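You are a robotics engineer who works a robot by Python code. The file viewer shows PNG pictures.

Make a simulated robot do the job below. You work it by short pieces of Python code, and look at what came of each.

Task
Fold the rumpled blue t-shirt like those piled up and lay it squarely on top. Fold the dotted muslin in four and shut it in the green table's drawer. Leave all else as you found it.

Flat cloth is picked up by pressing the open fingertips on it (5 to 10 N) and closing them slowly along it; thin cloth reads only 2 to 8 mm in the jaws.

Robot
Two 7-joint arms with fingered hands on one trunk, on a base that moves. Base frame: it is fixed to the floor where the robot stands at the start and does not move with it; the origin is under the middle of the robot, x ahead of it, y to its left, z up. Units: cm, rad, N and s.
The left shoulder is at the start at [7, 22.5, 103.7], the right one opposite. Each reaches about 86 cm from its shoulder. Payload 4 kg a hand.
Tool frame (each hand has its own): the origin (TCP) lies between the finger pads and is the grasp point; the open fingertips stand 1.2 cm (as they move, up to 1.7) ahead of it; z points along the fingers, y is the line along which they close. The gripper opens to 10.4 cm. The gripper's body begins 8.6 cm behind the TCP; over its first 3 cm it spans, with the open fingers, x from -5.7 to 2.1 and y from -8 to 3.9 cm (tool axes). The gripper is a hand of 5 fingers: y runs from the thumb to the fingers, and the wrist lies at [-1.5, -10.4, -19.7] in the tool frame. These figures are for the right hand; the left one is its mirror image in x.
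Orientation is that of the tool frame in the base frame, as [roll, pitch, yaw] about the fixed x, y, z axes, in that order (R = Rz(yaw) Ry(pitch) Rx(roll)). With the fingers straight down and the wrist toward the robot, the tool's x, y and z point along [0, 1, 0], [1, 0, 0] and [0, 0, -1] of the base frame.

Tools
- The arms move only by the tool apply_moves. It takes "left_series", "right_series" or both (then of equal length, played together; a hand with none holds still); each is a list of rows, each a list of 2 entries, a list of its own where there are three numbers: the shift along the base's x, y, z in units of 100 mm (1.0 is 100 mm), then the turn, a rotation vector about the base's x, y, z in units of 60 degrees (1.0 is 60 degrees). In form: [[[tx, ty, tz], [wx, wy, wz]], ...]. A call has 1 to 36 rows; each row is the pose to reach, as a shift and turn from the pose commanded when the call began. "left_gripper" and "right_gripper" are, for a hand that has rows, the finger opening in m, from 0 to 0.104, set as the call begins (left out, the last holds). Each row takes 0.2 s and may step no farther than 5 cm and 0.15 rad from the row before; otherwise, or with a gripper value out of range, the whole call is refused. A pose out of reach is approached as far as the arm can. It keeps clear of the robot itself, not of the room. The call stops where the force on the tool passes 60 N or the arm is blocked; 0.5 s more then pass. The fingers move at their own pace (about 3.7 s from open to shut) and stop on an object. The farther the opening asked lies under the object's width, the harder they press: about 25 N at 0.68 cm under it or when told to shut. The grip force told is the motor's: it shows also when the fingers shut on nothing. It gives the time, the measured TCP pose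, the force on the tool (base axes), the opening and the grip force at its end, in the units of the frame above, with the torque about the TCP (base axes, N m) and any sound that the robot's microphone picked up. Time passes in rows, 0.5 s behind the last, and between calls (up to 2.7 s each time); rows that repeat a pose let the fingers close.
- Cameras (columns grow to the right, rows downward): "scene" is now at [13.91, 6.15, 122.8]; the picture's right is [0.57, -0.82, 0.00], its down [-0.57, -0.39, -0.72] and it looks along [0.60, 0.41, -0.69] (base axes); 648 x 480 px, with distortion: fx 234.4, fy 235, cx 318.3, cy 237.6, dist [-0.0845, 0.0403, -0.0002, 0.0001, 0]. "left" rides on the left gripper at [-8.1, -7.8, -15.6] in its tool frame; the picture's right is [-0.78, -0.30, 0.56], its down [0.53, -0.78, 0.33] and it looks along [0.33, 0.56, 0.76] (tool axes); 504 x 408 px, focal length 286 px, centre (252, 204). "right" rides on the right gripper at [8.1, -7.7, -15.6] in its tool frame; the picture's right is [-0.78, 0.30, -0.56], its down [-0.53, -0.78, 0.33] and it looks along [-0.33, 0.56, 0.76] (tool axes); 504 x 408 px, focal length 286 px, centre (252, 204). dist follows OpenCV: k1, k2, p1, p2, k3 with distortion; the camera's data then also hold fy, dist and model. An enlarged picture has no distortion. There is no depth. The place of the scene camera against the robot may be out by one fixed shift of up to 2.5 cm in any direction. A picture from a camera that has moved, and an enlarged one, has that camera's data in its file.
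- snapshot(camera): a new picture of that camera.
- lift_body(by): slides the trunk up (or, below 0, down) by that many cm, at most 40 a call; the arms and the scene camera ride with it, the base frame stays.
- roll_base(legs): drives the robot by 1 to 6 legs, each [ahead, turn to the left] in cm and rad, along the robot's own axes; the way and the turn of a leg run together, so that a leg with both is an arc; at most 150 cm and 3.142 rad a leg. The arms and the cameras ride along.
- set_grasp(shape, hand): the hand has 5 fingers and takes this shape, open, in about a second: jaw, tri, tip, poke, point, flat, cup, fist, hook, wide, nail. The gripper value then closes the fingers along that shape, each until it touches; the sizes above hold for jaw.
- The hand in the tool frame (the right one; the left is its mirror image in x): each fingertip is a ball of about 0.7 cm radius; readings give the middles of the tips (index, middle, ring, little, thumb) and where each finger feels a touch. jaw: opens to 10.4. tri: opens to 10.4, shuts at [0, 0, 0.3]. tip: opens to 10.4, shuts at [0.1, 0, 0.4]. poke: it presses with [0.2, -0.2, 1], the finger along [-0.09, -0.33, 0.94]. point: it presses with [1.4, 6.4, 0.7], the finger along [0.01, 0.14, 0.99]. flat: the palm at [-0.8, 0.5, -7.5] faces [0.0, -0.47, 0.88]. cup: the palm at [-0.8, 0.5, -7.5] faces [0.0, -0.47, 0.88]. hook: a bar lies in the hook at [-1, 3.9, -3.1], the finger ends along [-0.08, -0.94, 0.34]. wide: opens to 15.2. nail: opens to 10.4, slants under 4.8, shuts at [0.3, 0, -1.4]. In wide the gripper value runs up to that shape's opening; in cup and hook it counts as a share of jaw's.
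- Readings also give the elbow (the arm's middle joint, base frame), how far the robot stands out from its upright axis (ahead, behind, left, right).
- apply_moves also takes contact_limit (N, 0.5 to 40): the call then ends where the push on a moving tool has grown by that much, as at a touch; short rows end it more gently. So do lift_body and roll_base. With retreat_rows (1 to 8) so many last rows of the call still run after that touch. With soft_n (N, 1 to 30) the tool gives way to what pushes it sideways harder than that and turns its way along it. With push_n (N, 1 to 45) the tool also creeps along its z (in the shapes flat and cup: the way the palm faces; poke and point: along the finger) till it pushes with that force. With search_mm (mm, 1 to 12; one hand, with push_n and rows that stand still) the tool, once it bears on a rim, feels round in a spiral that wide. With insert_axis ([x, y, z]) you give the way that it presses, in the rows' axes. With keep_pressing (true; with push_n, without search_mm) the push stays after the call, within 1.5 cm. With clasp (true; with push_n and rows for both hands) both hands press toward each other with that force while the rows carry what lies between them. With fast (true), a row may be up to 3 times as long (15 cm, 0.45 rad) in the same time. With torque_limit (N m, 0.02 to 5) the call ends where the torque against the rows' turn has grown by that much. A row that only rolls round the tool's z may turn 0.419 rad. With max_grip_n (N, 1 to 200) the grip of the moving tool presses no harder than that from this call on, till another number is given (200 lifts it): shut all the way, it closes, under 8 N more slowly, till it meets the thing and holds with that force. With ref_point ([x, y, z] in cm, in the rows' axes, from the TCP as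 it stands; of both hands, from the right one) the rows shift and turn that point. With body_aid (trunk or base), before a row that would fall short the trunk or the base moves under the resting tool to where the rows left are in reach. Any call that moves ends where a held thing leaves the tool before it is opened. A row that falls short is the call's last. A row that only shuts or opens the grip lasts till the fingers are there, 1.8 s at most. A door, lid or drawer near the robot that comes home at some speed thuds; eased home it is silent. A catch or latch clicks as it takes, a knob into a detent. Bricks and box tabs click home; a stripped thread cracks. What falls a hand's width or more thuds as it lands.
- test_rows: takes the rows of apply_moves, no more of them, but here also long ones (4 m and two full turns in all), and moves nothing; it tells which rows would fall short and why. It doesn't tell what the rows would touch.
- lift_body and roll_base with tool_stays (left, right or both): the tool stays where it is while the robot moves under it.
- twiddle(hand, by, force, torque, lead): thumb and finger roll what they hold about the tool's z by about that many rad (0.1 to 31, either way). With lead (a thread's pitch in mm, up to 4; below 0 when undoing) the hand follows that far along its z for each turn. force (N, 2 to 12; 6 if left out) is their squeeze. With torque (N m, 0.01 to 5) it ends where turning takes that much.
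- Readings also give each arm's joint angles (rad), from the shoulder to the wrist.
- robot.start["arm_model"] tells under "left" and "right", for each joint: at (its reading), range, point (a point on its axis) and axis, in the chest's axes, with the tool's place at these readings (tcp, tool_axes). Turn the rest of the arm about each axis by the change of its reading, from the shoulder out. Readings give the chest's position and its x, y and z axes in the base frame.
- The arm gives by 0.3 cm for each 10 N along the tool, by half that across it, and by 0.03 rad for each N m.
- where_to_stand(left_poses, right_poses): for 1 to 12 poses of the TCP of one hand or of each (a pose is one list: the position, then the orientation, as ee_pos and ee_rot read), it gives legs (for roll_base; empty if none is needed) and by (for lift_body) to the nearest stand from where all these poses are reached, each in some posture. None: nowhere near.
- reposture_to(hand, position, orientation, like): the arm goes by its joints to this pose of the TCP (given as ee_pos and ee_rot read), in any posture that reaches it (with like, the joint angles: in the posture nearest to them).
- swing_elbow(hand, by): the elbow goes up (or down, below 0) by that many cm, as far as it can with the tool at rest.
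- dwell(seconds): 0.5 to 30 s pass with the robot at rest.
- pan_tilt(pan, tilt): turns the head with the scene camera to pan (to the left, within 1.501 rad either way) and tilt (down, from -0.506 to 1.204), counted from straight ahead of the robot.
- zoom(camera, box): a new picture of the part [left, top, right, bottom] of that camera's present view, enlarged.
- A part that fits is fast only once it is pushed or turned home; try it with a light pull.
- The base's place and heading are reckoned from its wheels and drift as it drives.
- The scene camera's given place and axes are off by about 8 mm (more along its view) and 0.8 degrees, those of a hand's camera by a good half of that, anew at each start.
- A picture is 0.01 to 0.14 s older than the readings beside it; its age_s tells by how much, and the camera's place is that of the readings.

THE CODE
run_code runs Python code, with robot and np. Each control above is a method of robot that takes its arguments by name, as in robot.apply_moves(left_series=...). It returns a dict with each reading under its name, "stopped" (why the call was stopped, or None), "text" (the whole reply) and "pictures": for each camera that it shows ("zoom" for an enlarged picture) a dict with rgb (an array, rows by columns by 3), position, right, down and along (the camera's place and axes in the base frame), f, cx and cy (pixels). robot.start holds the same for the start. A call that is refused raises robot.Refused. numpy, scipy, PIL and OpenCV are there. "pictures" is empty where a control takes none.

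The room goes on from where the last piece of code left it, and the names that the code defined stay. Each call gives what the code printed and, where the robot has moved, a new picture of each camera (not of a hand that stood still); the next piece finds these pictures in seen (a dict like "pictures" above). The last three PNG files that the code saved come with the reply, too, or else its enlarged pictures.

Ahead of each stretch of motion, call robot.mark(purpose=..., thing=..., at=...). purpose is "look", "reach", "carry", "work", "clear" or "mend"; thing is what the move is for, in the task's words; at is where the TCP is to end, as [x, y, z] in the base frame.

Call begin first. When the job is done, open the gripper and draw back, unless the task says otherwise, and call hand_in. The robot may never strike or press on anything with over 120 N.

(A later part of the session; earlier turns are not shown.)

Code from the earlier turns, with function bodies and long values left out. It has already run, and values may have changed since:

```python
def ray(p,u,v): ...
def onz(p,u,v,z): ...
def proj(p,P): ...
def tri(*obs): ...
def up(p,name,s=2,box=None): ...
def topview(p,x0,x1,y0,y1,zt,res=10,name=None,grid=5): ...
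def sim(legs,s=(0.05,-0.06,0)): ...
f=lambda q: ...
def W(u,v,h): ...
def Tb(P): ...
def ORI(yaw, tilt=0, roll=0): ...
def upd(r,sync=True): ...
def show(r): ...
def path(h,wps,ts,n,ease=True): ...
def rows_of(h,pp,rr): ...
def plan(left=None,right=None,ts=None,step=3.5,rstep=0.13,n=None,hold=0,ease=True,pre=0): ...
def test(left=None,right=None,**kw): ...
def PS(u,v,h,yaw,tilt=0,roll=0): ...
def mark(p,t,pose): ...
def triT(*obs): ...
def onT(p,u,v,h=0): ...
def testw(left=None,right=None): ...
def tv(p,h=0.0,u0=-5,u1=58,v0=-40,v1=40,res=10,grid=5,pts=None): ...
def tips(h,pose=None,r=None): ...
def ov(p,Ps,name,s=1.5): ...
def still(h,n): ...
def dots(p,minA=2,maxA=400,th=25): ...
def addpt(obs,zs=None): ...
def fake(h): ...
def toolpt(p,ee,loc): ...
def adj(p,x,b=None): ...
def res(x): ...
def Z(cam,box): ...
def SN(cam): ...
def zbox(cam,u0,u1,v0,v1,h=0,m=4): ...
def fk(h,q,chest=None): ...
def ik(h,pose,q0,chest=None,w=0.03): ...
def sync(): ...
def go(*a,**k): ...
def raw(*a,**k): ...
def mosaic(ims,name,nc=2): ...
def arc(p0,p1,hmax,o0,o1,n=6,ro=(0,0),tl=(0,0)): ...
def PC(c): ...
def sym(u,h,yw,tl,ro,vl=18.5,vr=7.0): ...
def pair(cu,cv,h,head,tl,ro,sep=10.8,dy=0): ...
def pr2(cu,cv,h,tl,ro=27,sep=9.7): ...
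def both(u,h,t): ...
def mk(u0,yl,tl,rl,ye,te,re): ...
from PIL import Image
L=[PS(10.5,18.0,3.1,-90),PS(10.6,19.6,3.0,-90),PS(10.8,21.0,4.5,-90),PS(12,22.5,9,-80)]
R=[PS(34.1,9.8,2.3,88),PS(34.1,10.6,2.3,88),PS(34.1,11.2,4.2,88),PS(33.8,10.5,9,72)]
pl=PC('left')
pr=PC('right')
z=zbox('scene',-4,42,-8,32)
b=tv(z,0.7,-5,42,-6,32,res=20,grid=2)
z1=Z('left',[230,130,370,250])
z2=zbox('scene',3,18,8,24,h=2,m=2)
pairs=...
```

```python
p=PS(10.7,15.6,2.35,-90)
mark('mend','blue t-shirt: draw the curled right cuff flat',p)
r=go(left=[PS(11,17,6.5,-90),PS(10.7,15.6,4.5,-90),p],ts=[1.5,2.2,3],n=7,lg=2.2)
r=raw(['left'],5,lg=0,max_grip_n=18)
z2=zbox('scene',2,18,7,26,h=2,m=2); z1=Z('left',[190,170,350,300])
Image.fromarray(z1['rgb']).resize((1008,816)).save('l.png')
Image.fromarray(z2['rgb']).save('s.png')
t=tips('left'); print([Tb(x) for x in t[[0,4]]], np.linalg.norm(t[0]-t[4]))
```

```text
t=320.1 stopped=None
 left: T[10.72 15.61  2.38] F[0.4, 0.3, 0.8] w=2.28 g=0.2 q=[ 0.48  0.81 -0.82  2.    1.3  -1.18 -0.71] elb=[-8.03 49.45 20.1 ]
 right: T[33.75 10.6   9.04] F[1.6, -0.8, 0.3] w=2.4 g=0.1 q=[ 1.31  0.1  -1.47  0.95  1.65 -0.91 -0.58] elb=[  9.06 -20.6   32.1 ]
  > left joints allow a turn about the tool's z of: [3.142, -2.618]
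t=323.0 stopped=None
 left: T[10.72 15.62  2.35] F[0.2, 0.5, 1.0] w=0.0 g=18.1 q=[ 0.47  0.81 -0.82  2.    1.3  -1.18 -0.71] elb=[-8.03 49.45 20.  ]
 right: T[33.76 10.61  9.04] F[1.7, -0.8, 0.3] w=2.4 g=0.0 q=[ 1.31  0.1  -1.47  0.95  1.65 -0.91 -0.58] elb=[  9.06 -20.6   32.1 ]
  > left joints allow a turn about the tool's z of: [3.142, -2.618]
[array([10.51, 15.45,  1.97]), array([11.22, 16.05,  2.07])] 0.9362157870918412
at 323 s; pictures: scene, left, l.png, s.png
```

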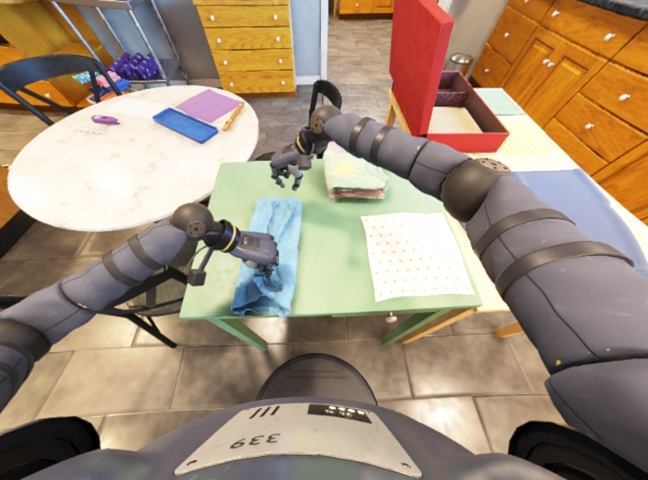

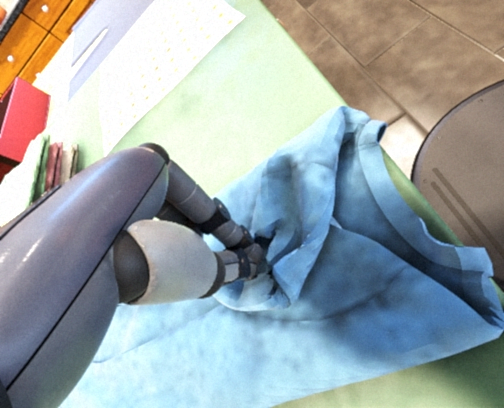

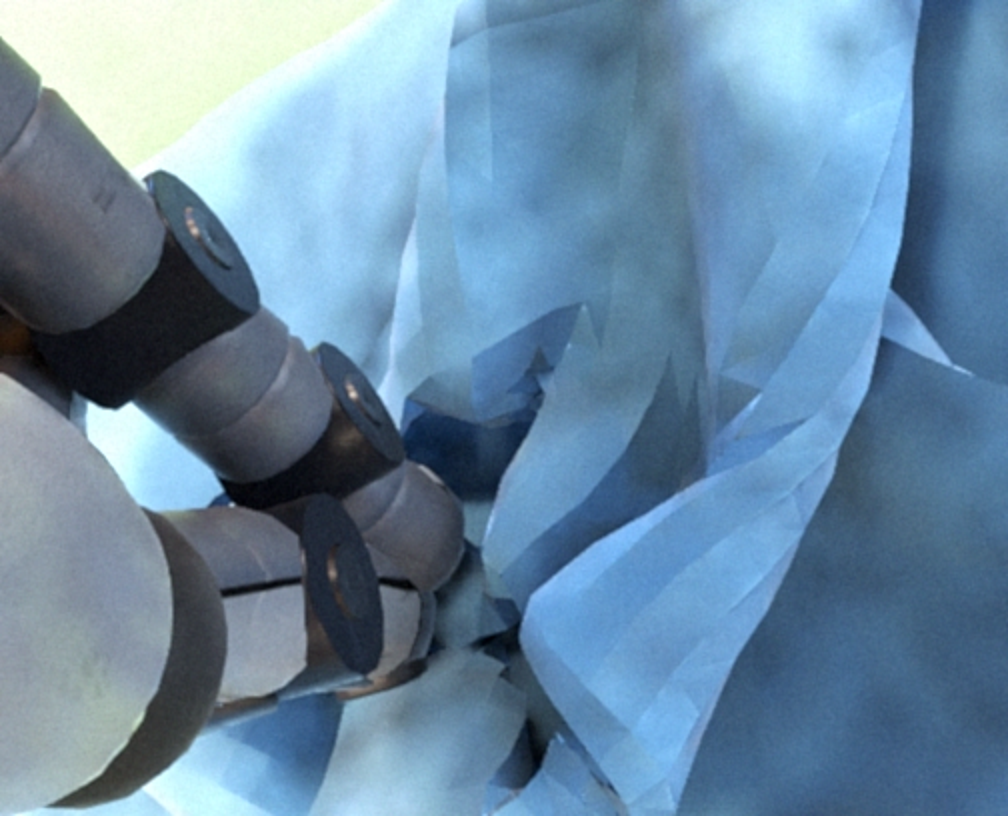

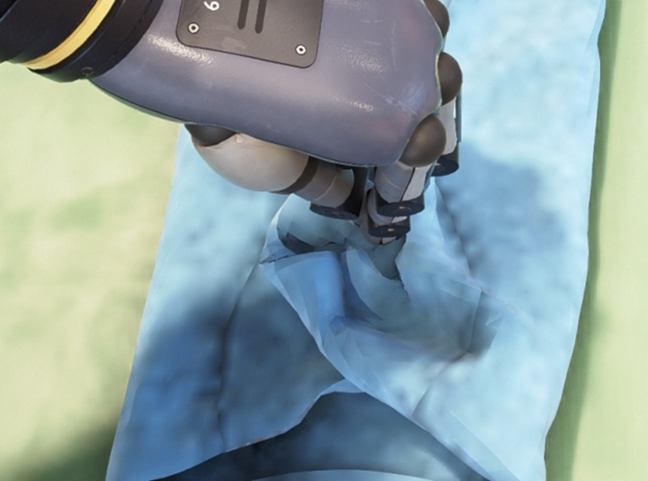

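```python
r=go(left=[PS(10.6,17.5,2.8,-90),PS(10.4,20.2,2.7,-90)],n=6)
z2=zbox('scene',-1,18,6,26,h=2,m=2); pl=PC('left')
Image.fromarray(pl['rgb']).resize((1008,816)).save('l.png')
Image.fromarray(z2['rgb']).resize((972,720)).save('s.png')
```

```text
t=324.9 stopped=None
 left: T[10.44 20.17  2.72] F[1.4, -0.6, 0.3] w=0.0 g=18.2 q=[ 0.42  0.94 -0.76  2.    1.43 -1.14 -0.84] elb=[-10.22  52.49  22.4 ]
 right: T[33.76 10.61  9.03] F[1.7, -0.9, 0.4] w=2.4 g=0.0 q=[ 1.31  0.1  -1.47  0.95  1.65 -0.91 -0.58] elb=[  9.06 -20.6   32.1 ]
  > left joints allow a turn about the tool's z of: [2.967, -2.618]
at 325 s; pictures: scene, left, l.png, s.png
```

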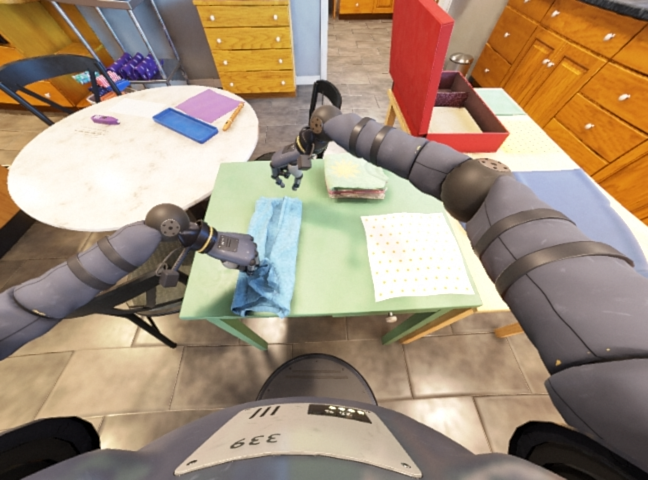

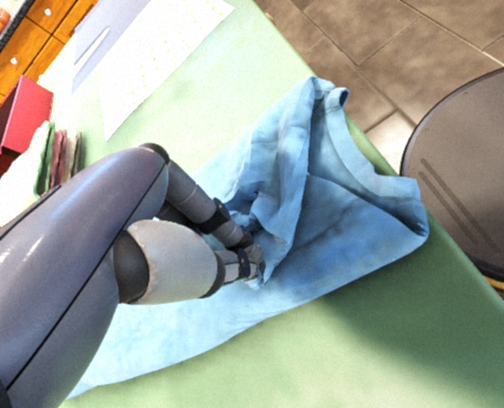

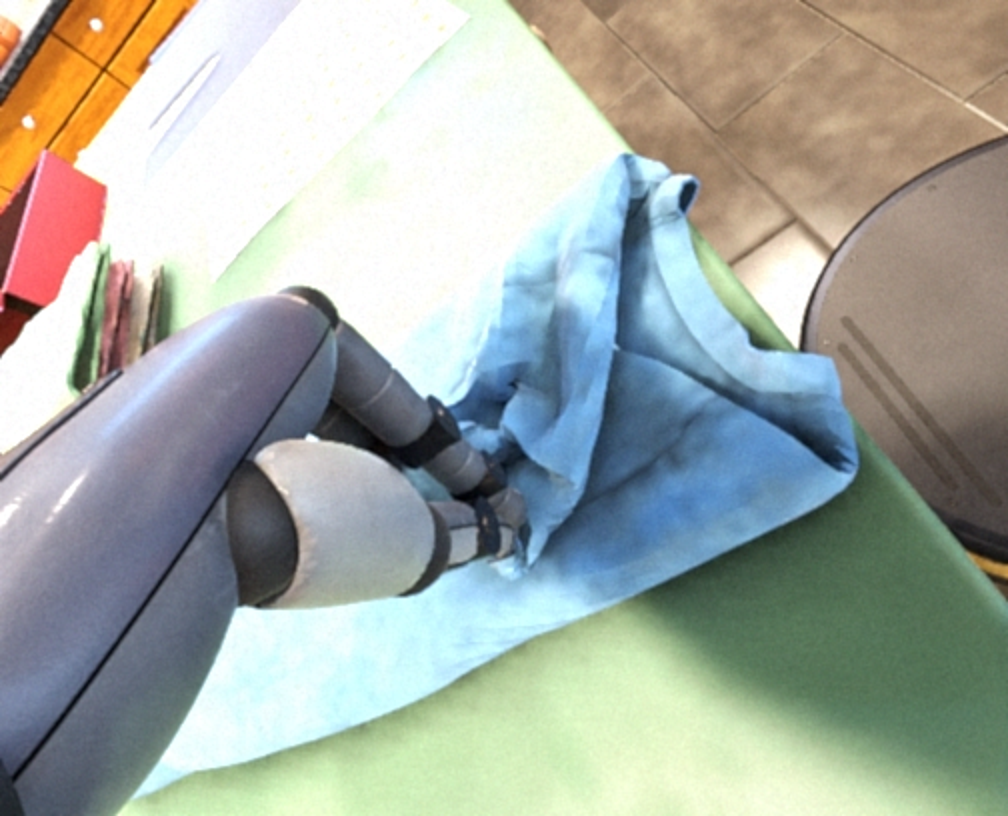

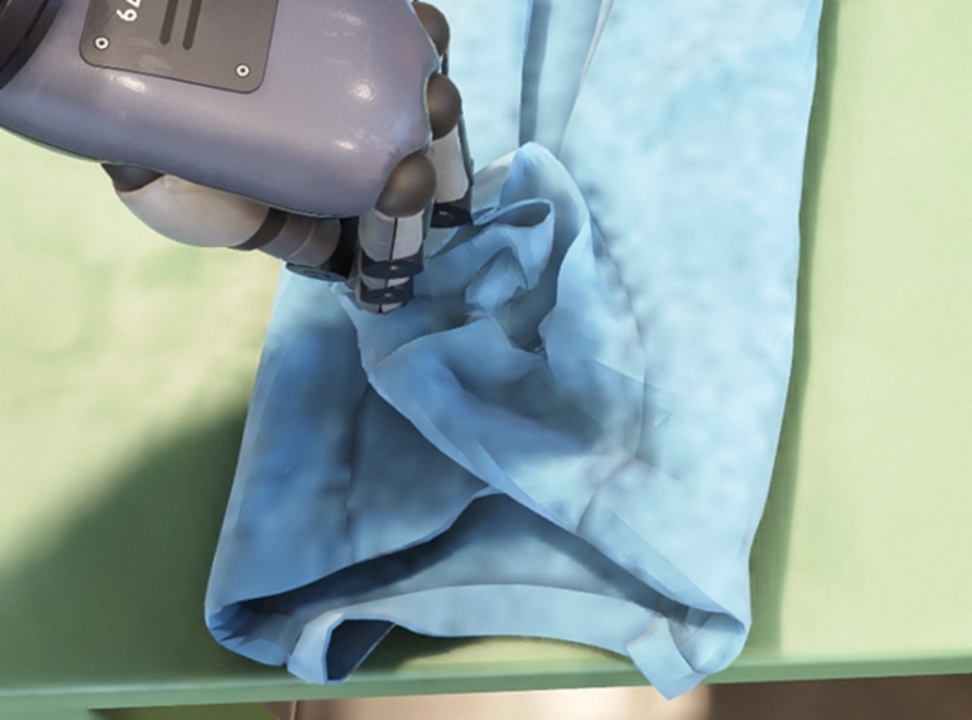

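```python
r=go(left=[PS(10.4,22,3.2,-90),PS(11,22.5,6,-90),PS(12,21,8.5,-85)],n=6,lg=2.6)
z2=zbox('scene',2,18,7,25,h=2,m=2); z1=Z('left',[220,130,370,260]); pr=PC('right')
Image.fromarray(z1['rgb']).resize((1008,816)).save('l.png')
Image.fromarray(z2['rgb']).resize((1296,962)).save('s.png')
mosaic([tv(z1,2.5,3,18,8,24,res=40,grid=1),tv(z2,2.5,3,18,8,24,res=40,grid=1)],'m.png')
```

```text
t=328.9 stopped=None
 left: T[11.93 20.99  8.54] F[1.5, 0.7, -0.3] w=2.64 g=0.1 q=[ 0.51  0.98 -0.7   2.08  1.47 -1.21 -0.68] elb=[-9.19 53.35 24.4 ]
 right: T[33.76 10.6   9.04] F[1.6, -0.9, 0.7] w=2.4 g=0.0 q=[ 1.31  0.1  -1.47  0.95  1.65 -0.91 -0.58] elb=[  9.06 -20.6   32.1 ]
  > left joints allow a turn about the tool's z of: [2.967, -1.92]
at 329 s; pictures: scene, left, l.png, s.png, m.png
```

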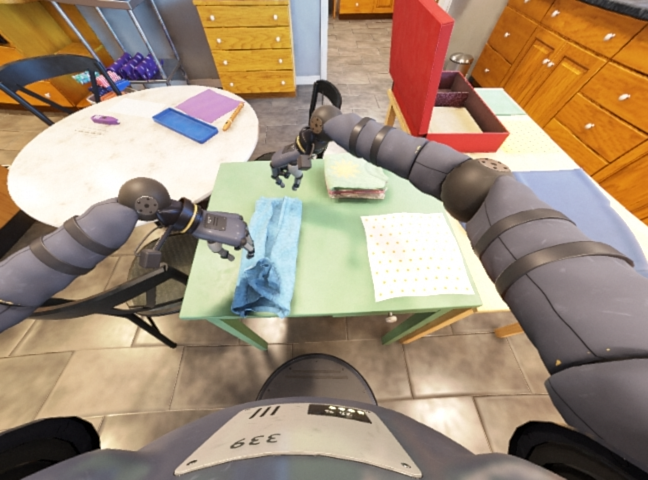

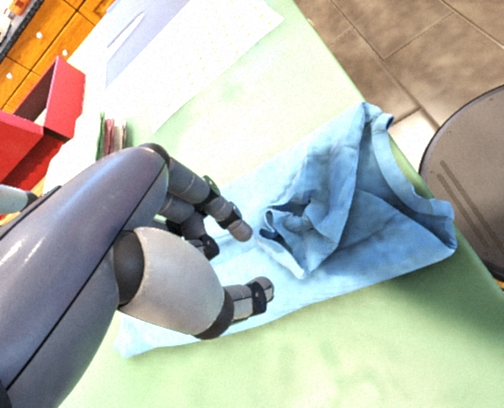

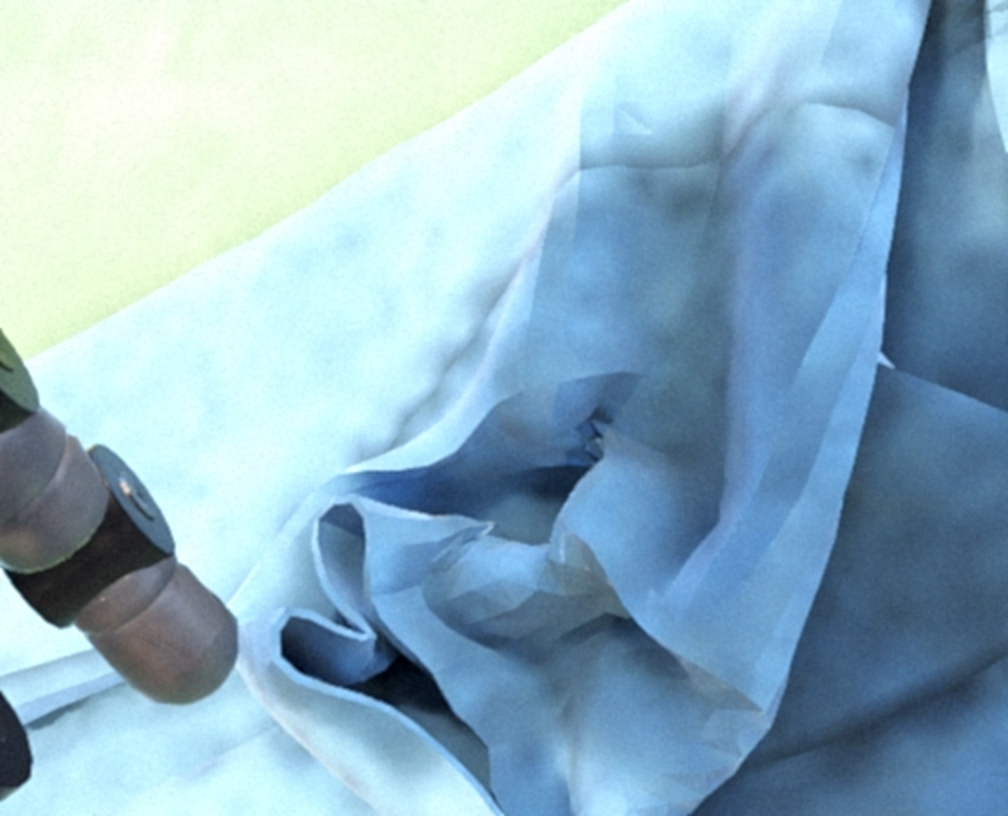

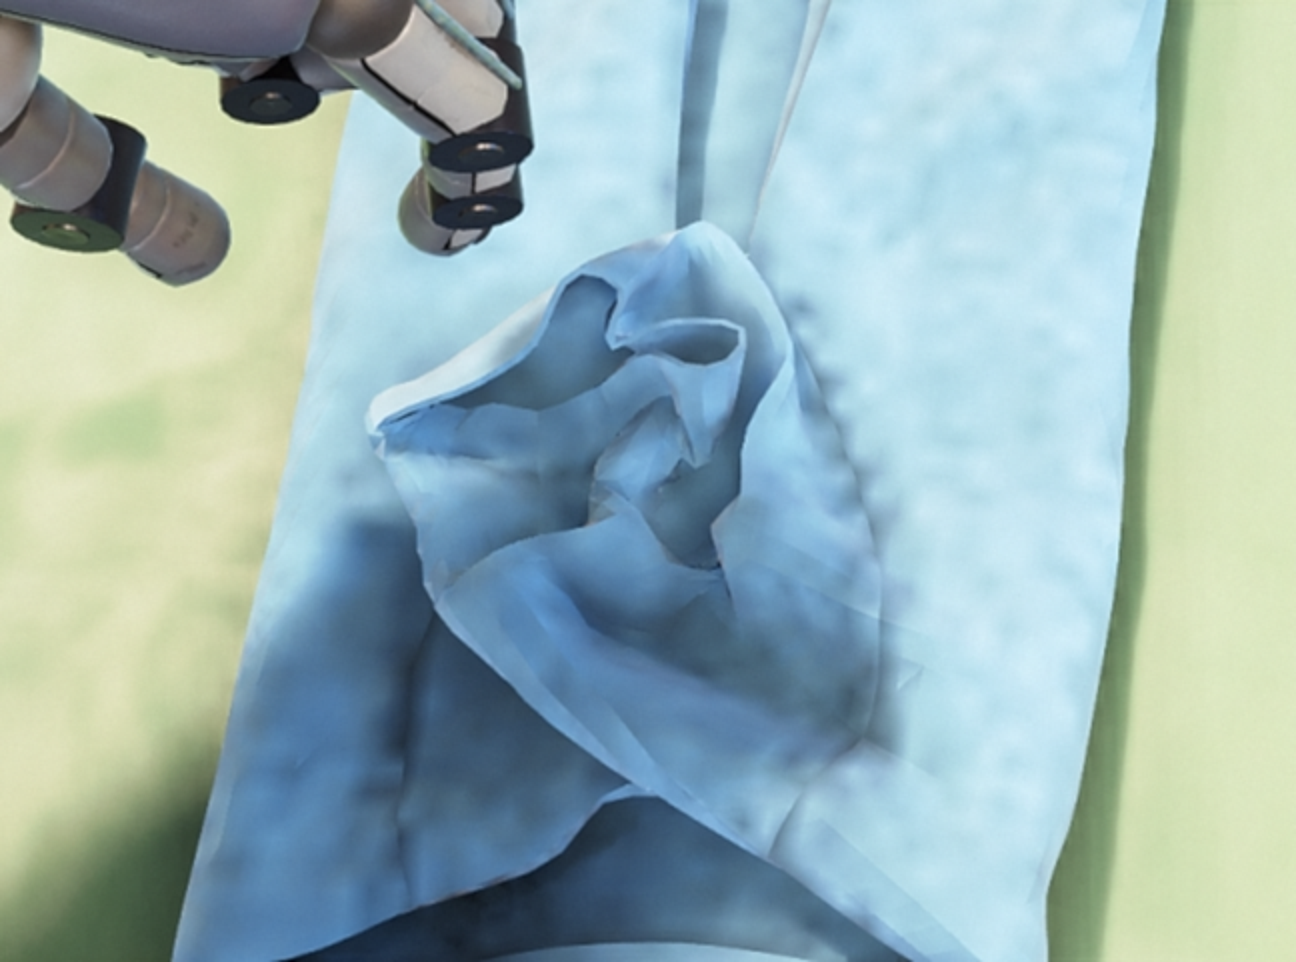

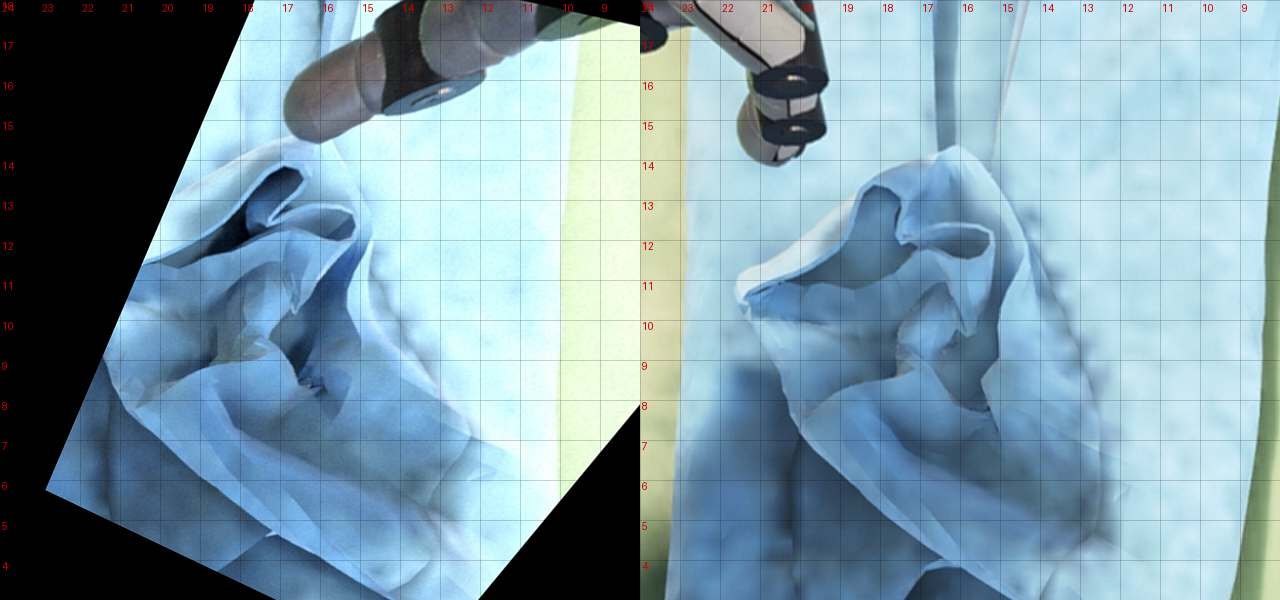

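```python
L=[PS(10.3,18.2,5.0,-90),PS(10.4,18.0,2.6,-90),PS(12.5,18.1,2.45,-90),PS(15.5,18.3,2.4,-90),PS(17.5,18.6,3.2,-88),PS(20,20,8,-72)]
mark('work','blue t-shirt: smooth the sleeve',L[3])
r=go(left=L,ts=[1.0,2.0,3.2,4.7,5.5,7],n=14,lg=1.6)
z2=zbox('scene',-1,20,6,26,h=2,m=2); pl=PC('left')
Image.fromarray(pl['rgb']).resize((1008,816)).save('l.png')
Image.fromarray(z2['rgb']).resize((1296,962)).save('s.png')
```

```text
t=332.1 stopped=None
 left: T[20.04 19.99  8.  ] F[0.9, -0.9, -0.1] w=1.6 g=0.0 q=[ 0.62  0.83 -0.72  1.86  1.34 -1.21 -0.53] elb=[-5.35 49.87 22.5 ]
 right: T[33.75 10.61  9.04] F[1.2, -0.8, 0.9] w=2.4 g=0.1 q=[ 1.31  0.1  -1.47  0.95  1.65 -0.91 -0.58] elb=[  9.06 -20.6   32.1 ]
  > left joints allow a turn about the tool's z of: [2.793, -1.745]
at 332 s; pictures: scene, left, l.png, s.png
```

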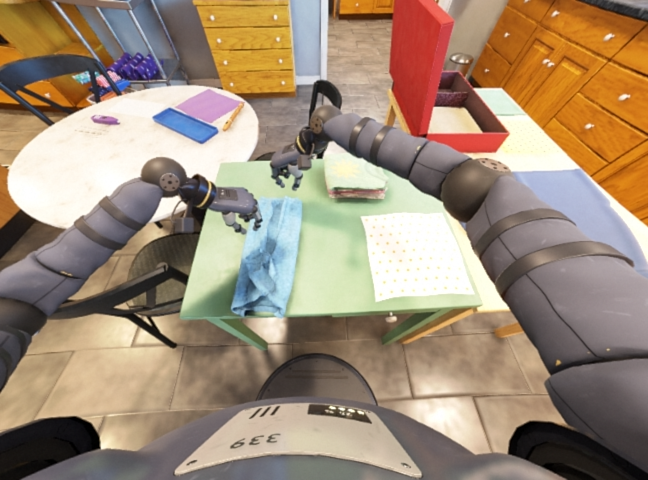

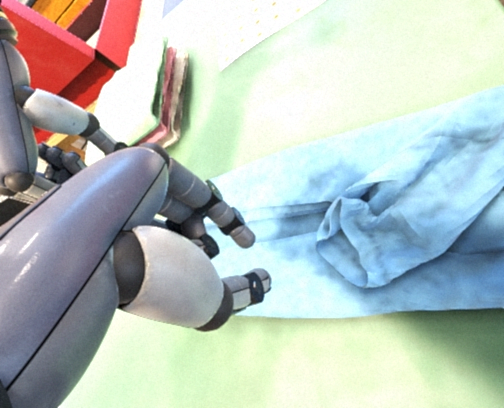

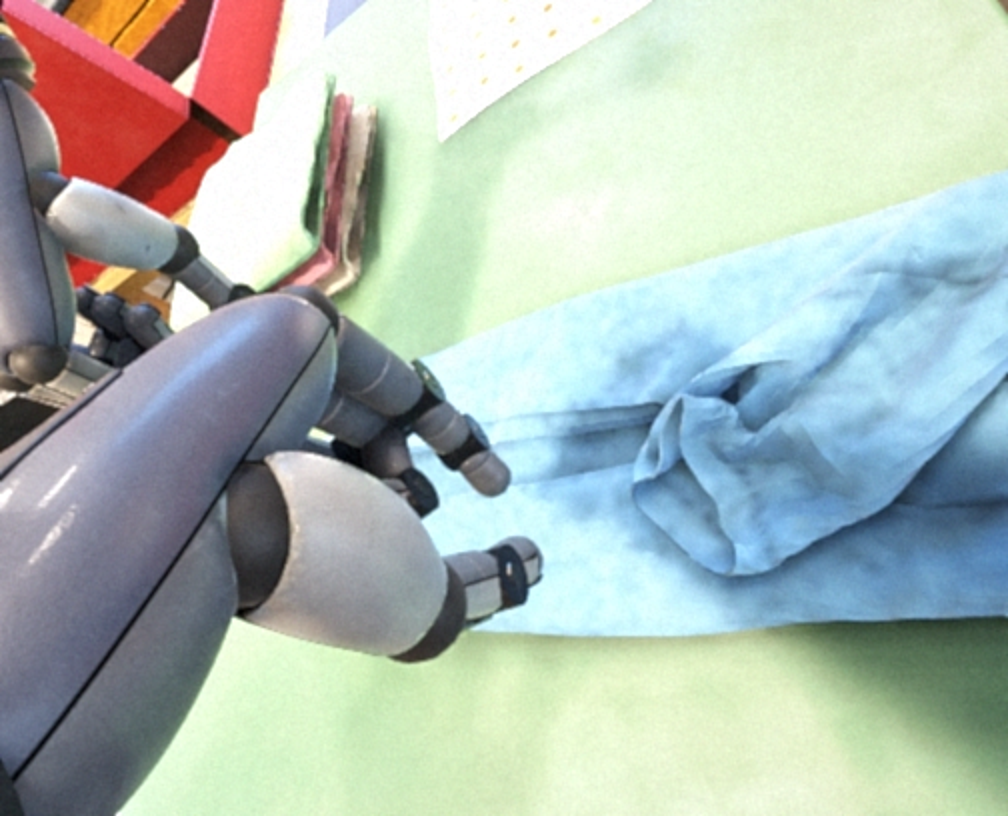

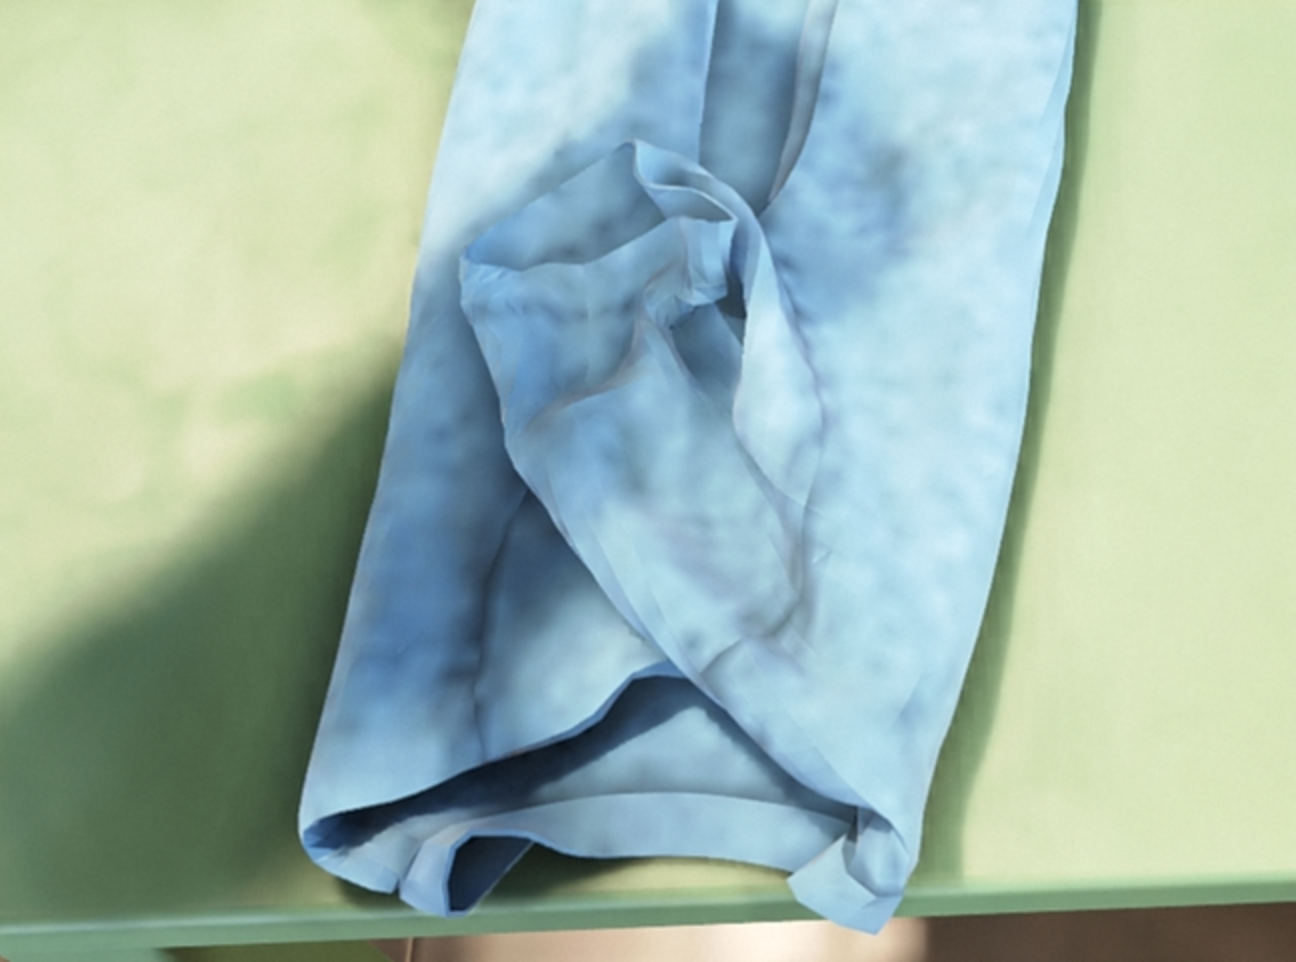

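```python
z=zbox('scene',-4,42,-4,32); pr=PC('right')
b=tv(z,0.7,-4,42,0,30,res=22,grid=2)
a=tv(pr,0.5,-4,42,0,30,res=22,grid=2)
mosaic([b,a],'m.png')
```

```text
at 332 s; pictures: m.png
```

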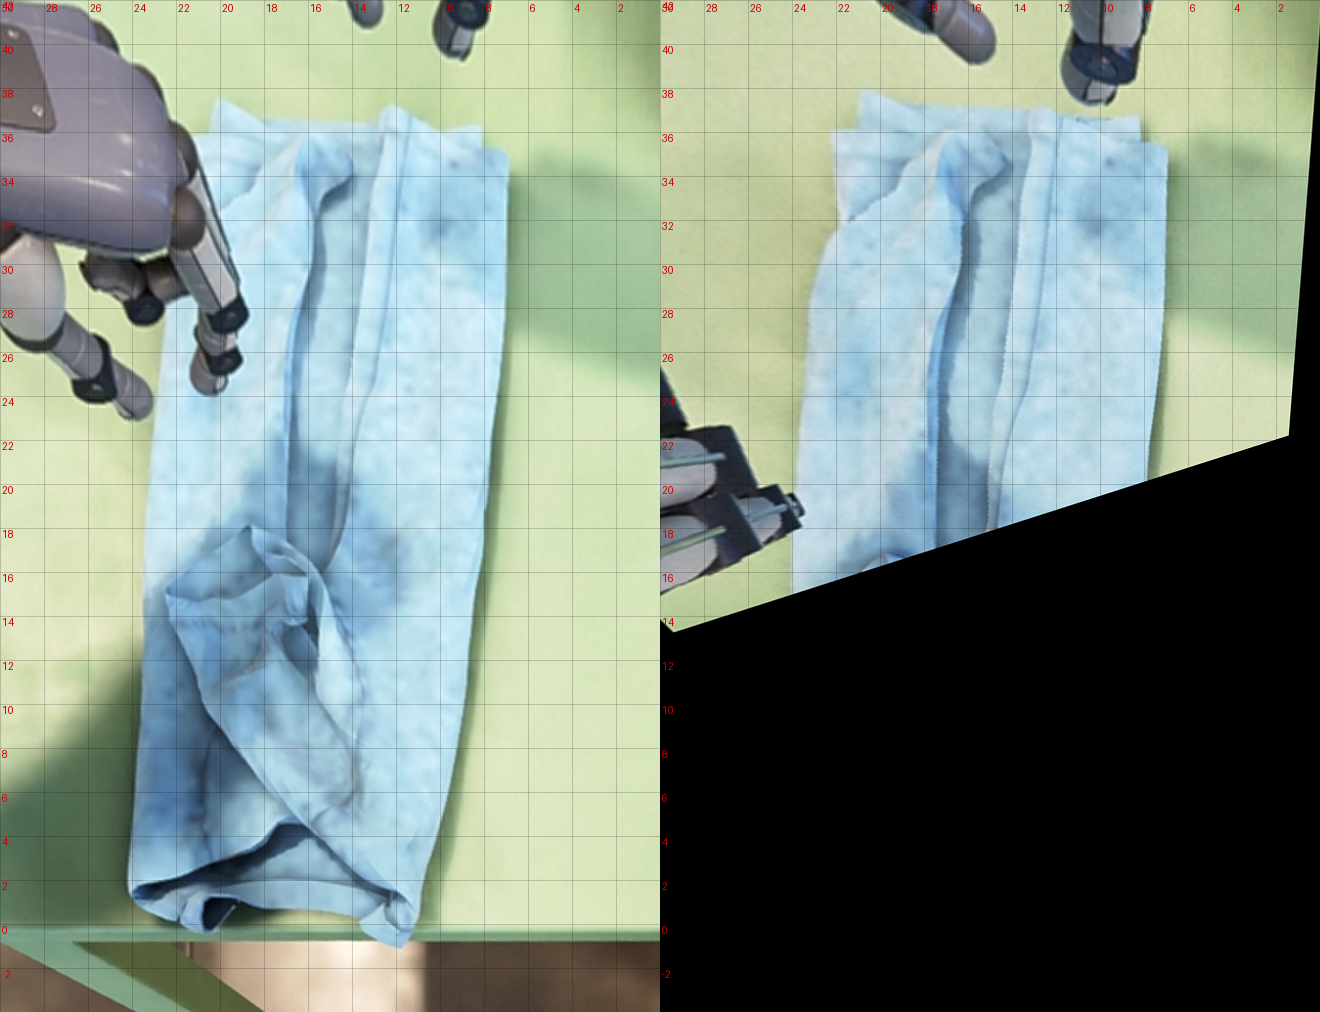

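```python
L=[PS(25,22,9,-45,0,-12),PS(33,20.5,7,-12,0,-25),PS(35.4,19.6,3.6,-5,0,-27)]
R=[PS(34,8.5,9,25,0,18),PS(34.5,8.6,7,0,0,27),PS(34.6,8.9,3.6,-5,0,27)]
mark('reach','blue t-shirt: hem corners',L[-1])
r=go(left=L,right=R,ts=[1,2,2.7],lg=3.7,rg=3.7)
pl=PC('left'); pr=PC('right')
mosaic([tv(pl,0.5,26,42,3,26,res=28,grid=2),tv(pr,0.5,26,42,3,26,res=28,grid=2)],'m.png')
for h in ('left','right'):
    t=tips(h); print(h,[Tb(x) for x in t[[0,4]]])
```

```text
t=337.0 stopped=None
 left: T[35.42 19.58  3.48] F[0.6, -0.2, 0.9] w=3.67 g=0.0 q=[ 0.61  0.56 -0.6   1.42  0.92 -0.93  0.47] elb=[-2.53 42.8  18.1 ]
 right: T[34.59  8.9   3.58] F[-0.3, -1.3, 0.1] w=3.84 g=0.0 q=[ 1.13  0.26 -1.54  1.31  0.62 -0.78  1.56] elb=[  6.29 -25.76  27.  ]
  > left joints allow a turn about the tool's z of: [1.396, -2.269]
  > right joints allow a turn about the tool's z of: [1.571, -1.571]
left [array([37.92, 19.15,  3.11]), array([32.82, 19.67,  3.21])]
right [array([37.14,  8.93,  3.23]), array([31.99,  9.24,  3.33])]
at 337 s; pictures: scene, right, left, m.png
```

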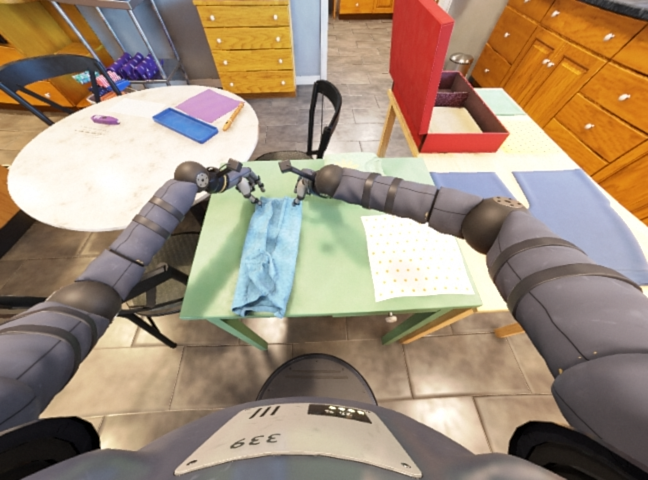

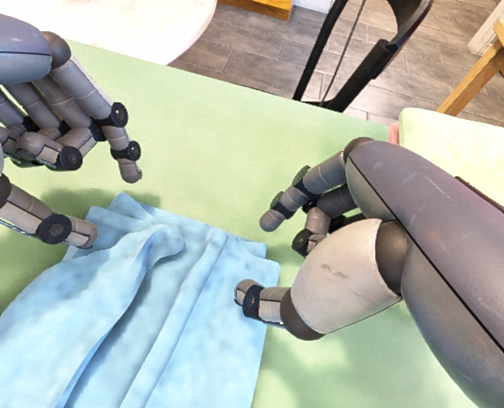

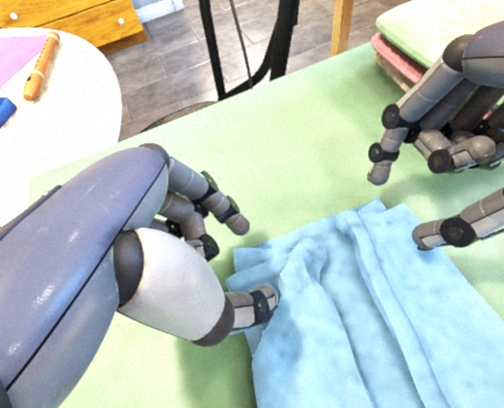

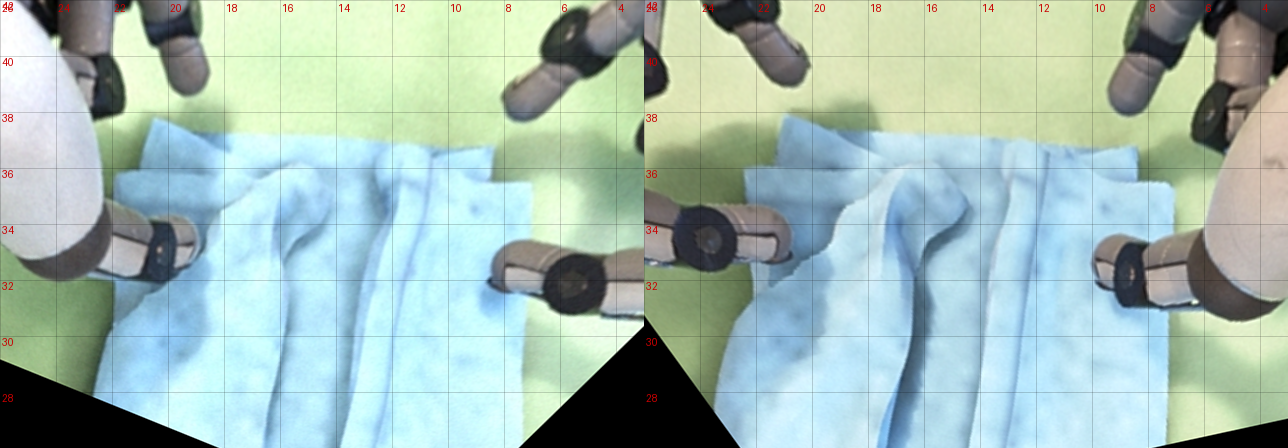

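```python
L=[PS(35.7,19.4,0.95,-5,0,-27)]; R=[PS(35.05,9.2,0.95,-5,0,27)]
mark('reach','blue t-shirt: hem corners',L[-1])
r=go(left=L,right=R,n=4)
r=raw(['left','right'],9,lg=0,rg=0,push_n=6,max_grip_n=18)
pl=PC('left'); pr=PC('right')
mosaic([Image.fromarray(Z('left',[170,190,400,380])['rgb']),Image.fromarray(Z('right',[104,190,334,380])['rgb'])],'m.png')
for h in ('left','right'):
    t=tips(h); print(h,[Tb(x) for x in t[[0,4]]], np.linalg.norm(t[0]-t[4]))
z=zbox('scene',-4,42,-4,32)
tv(z,0.7,-4,42,0,30,res=20,grid=2).save('b.png')
```

```text
t=338.2 stopped=None
 left: T[35.61 19.43  1.21] F[-1.1, 0.3, 4.9] w=3.71 g=0.0 q=[ 0.6   0.53 -0.61  1.36  0.92 -0.87  0.43] elb=[-2.73 42.12 17.5 ]
 right: T[35.01  9.18  1.2 ] F[-0.2, -1.3, 6.5] w=3.89 g=0.1 q=[ 1.09  0.22 -1.54  1.23  0.57 -0.74  1.57] elb=[  5.98 -24.4   25.7 ]
  > left joints allow a turn about the tool's z of: [1.222, -2.094]
  > right joints allow a turn about the tool's z of: [1.396, -1.571]
t=342.0 stopped=None
 left: T[35.63 19.31  1.18] F[-0.8, -0.3, 6.3] w=0.0 g=17.6 q=[ 0.6   0.53 -0.61  1.35  0.92 -0.87  0.43] elb=[-2.74 42.02 17.5 ]
 right: T[34.97  9.28  1.26] F[-0.9, -1.4, 6.0] w=0.0 g=17.6 q=[ 1.09  0.22 -1.54  1.23  0.57 -0.74  1.57] elb=[  5.98 -24.4   25.6 ]
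  > left joints allow a turn about the tool's z of: [1.222, -2.094]
  > right joints allow a turn about the tool's z of: [1.396, -1.571]
left [array([35.93, 18.93,  0.95]), array([34.53, 19.03,  0.87])] 1.4117719362559973
right [array([35.52,  9.65,  0.84]), array([33.97,  9.76,  0.95])] 1.5541878908291633
at 342 s; pictures: scene, right, left, m.png, b.png
```

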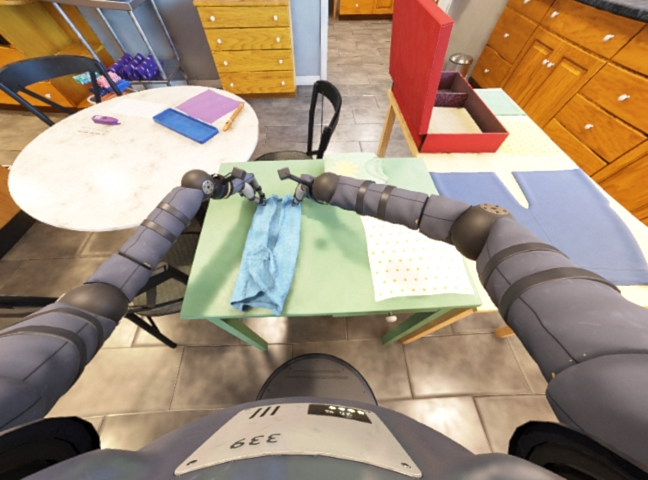

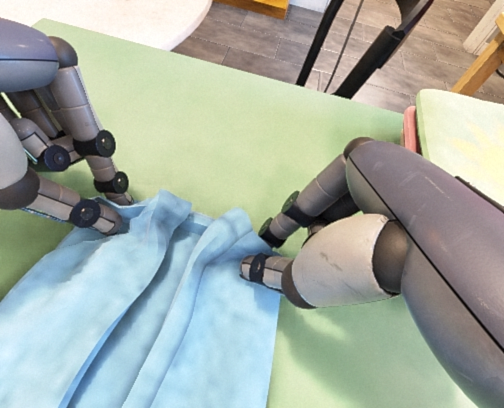

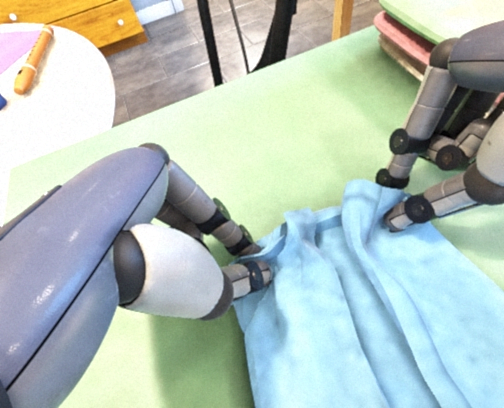

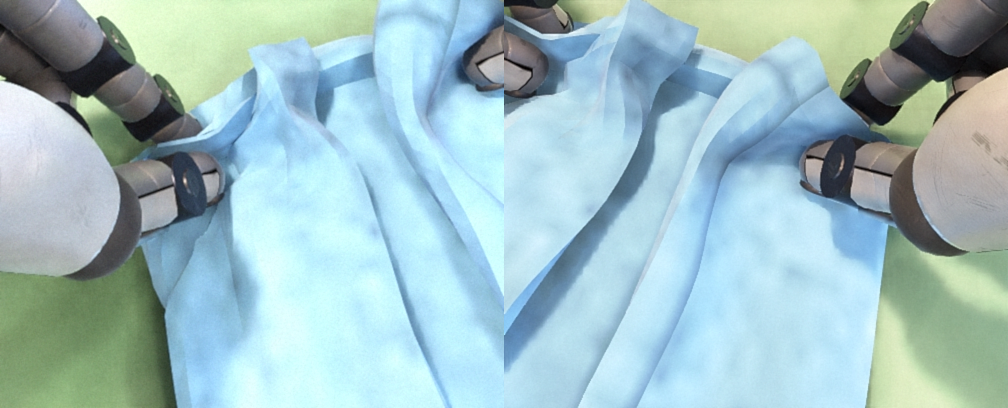

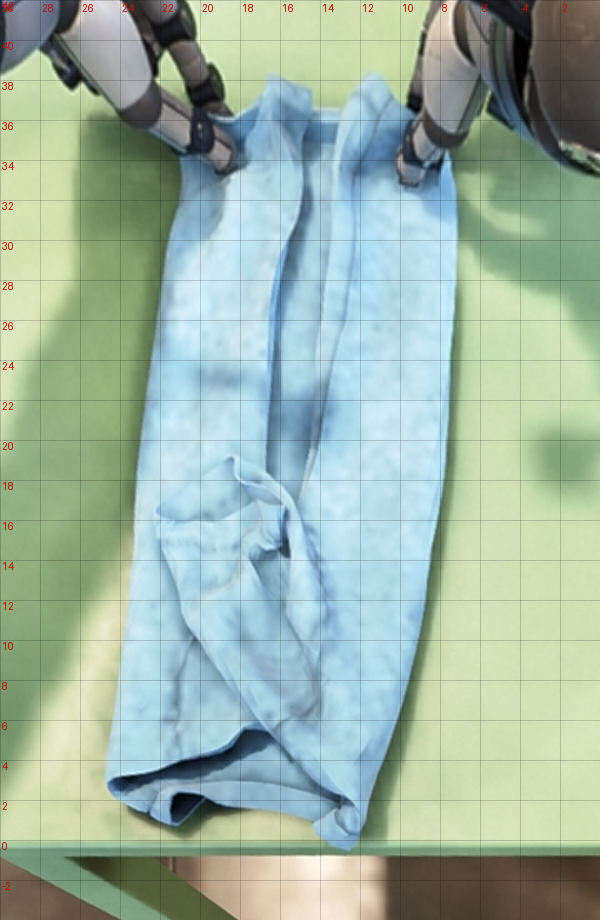

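```python
L=arc((35.63,19.35,1.2),(8.2,22.2,4.2),13.5,-5,-20,ro=(-27,-30),tl=(0,22))
R=arc((35.0,9.25,1.2),(6.9,12.1,4.2),13.5,-5,10,ro=(27,30),tl=(0,22))
for a,b in zip(L,R): print(Tb(a[0]),Tb(b[0]))
mark('work','blue t-shirt: fold it in half, hem to shoulders',L[-1])
r=go(left=L,right=R,ts=[1,2,3,4,5,6],n=20)
pl=PC('left'); pr=PC('right')
Image.fromarray(pl['rgb']).resize((1008,816)).save('l.png')
Image.fromarray(pr['rgb']).resize((1008,816)).save('r.png')
z=zbox('scene',-4,26,2,30,h=2)
tv(z,1.5,-4,26,2,30,res=28,grid=2).save('b.png')
```

```text
[33.79 19.54  7.1 ] [33.12  9.44  7.1 ]
[28.77 20.06 11.55] [27.97  9.96 11.55]
[21.91 20.77 13.5 ] [20.95 10.67 13.5 ]
[15.06 21.49 12.55] [13.93 11.39 12.55]
[10.04 22.01  9.1 ] [ 8.78 11.91  9.1 ]
[ 8.2 22.2  4.2] [ 6.9 12.1  4.2]
t=346.6 stopped=None
 left: T[ 8.16 22.2   3.89] F[-0.8, -1.2, 0.7] w=0.0 g=18.3 q=[-0.44  1.17 -0.34  2.19  0.89 -0.07  0.4 ] elb=[-23.98  57.3   27.5 ]
 right: T[ 6.94 12.02  4.02] F[0.6, -1.2, 1.9] w=0.0 g=18.1 q=[ 0.78  0.48 -1.8   2.15 -0.47 -1.14  1.97] elb=[ -2.52 -32.27  18.7 ]
  > left joints allow a turn about the tool's z of: [0.0, -1.745]
  > right joints allow a turn about the tool's z of: [1.571, -5.585]
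at 347 s; pictures: scene, right, left, l.png, r.png, b.png
```

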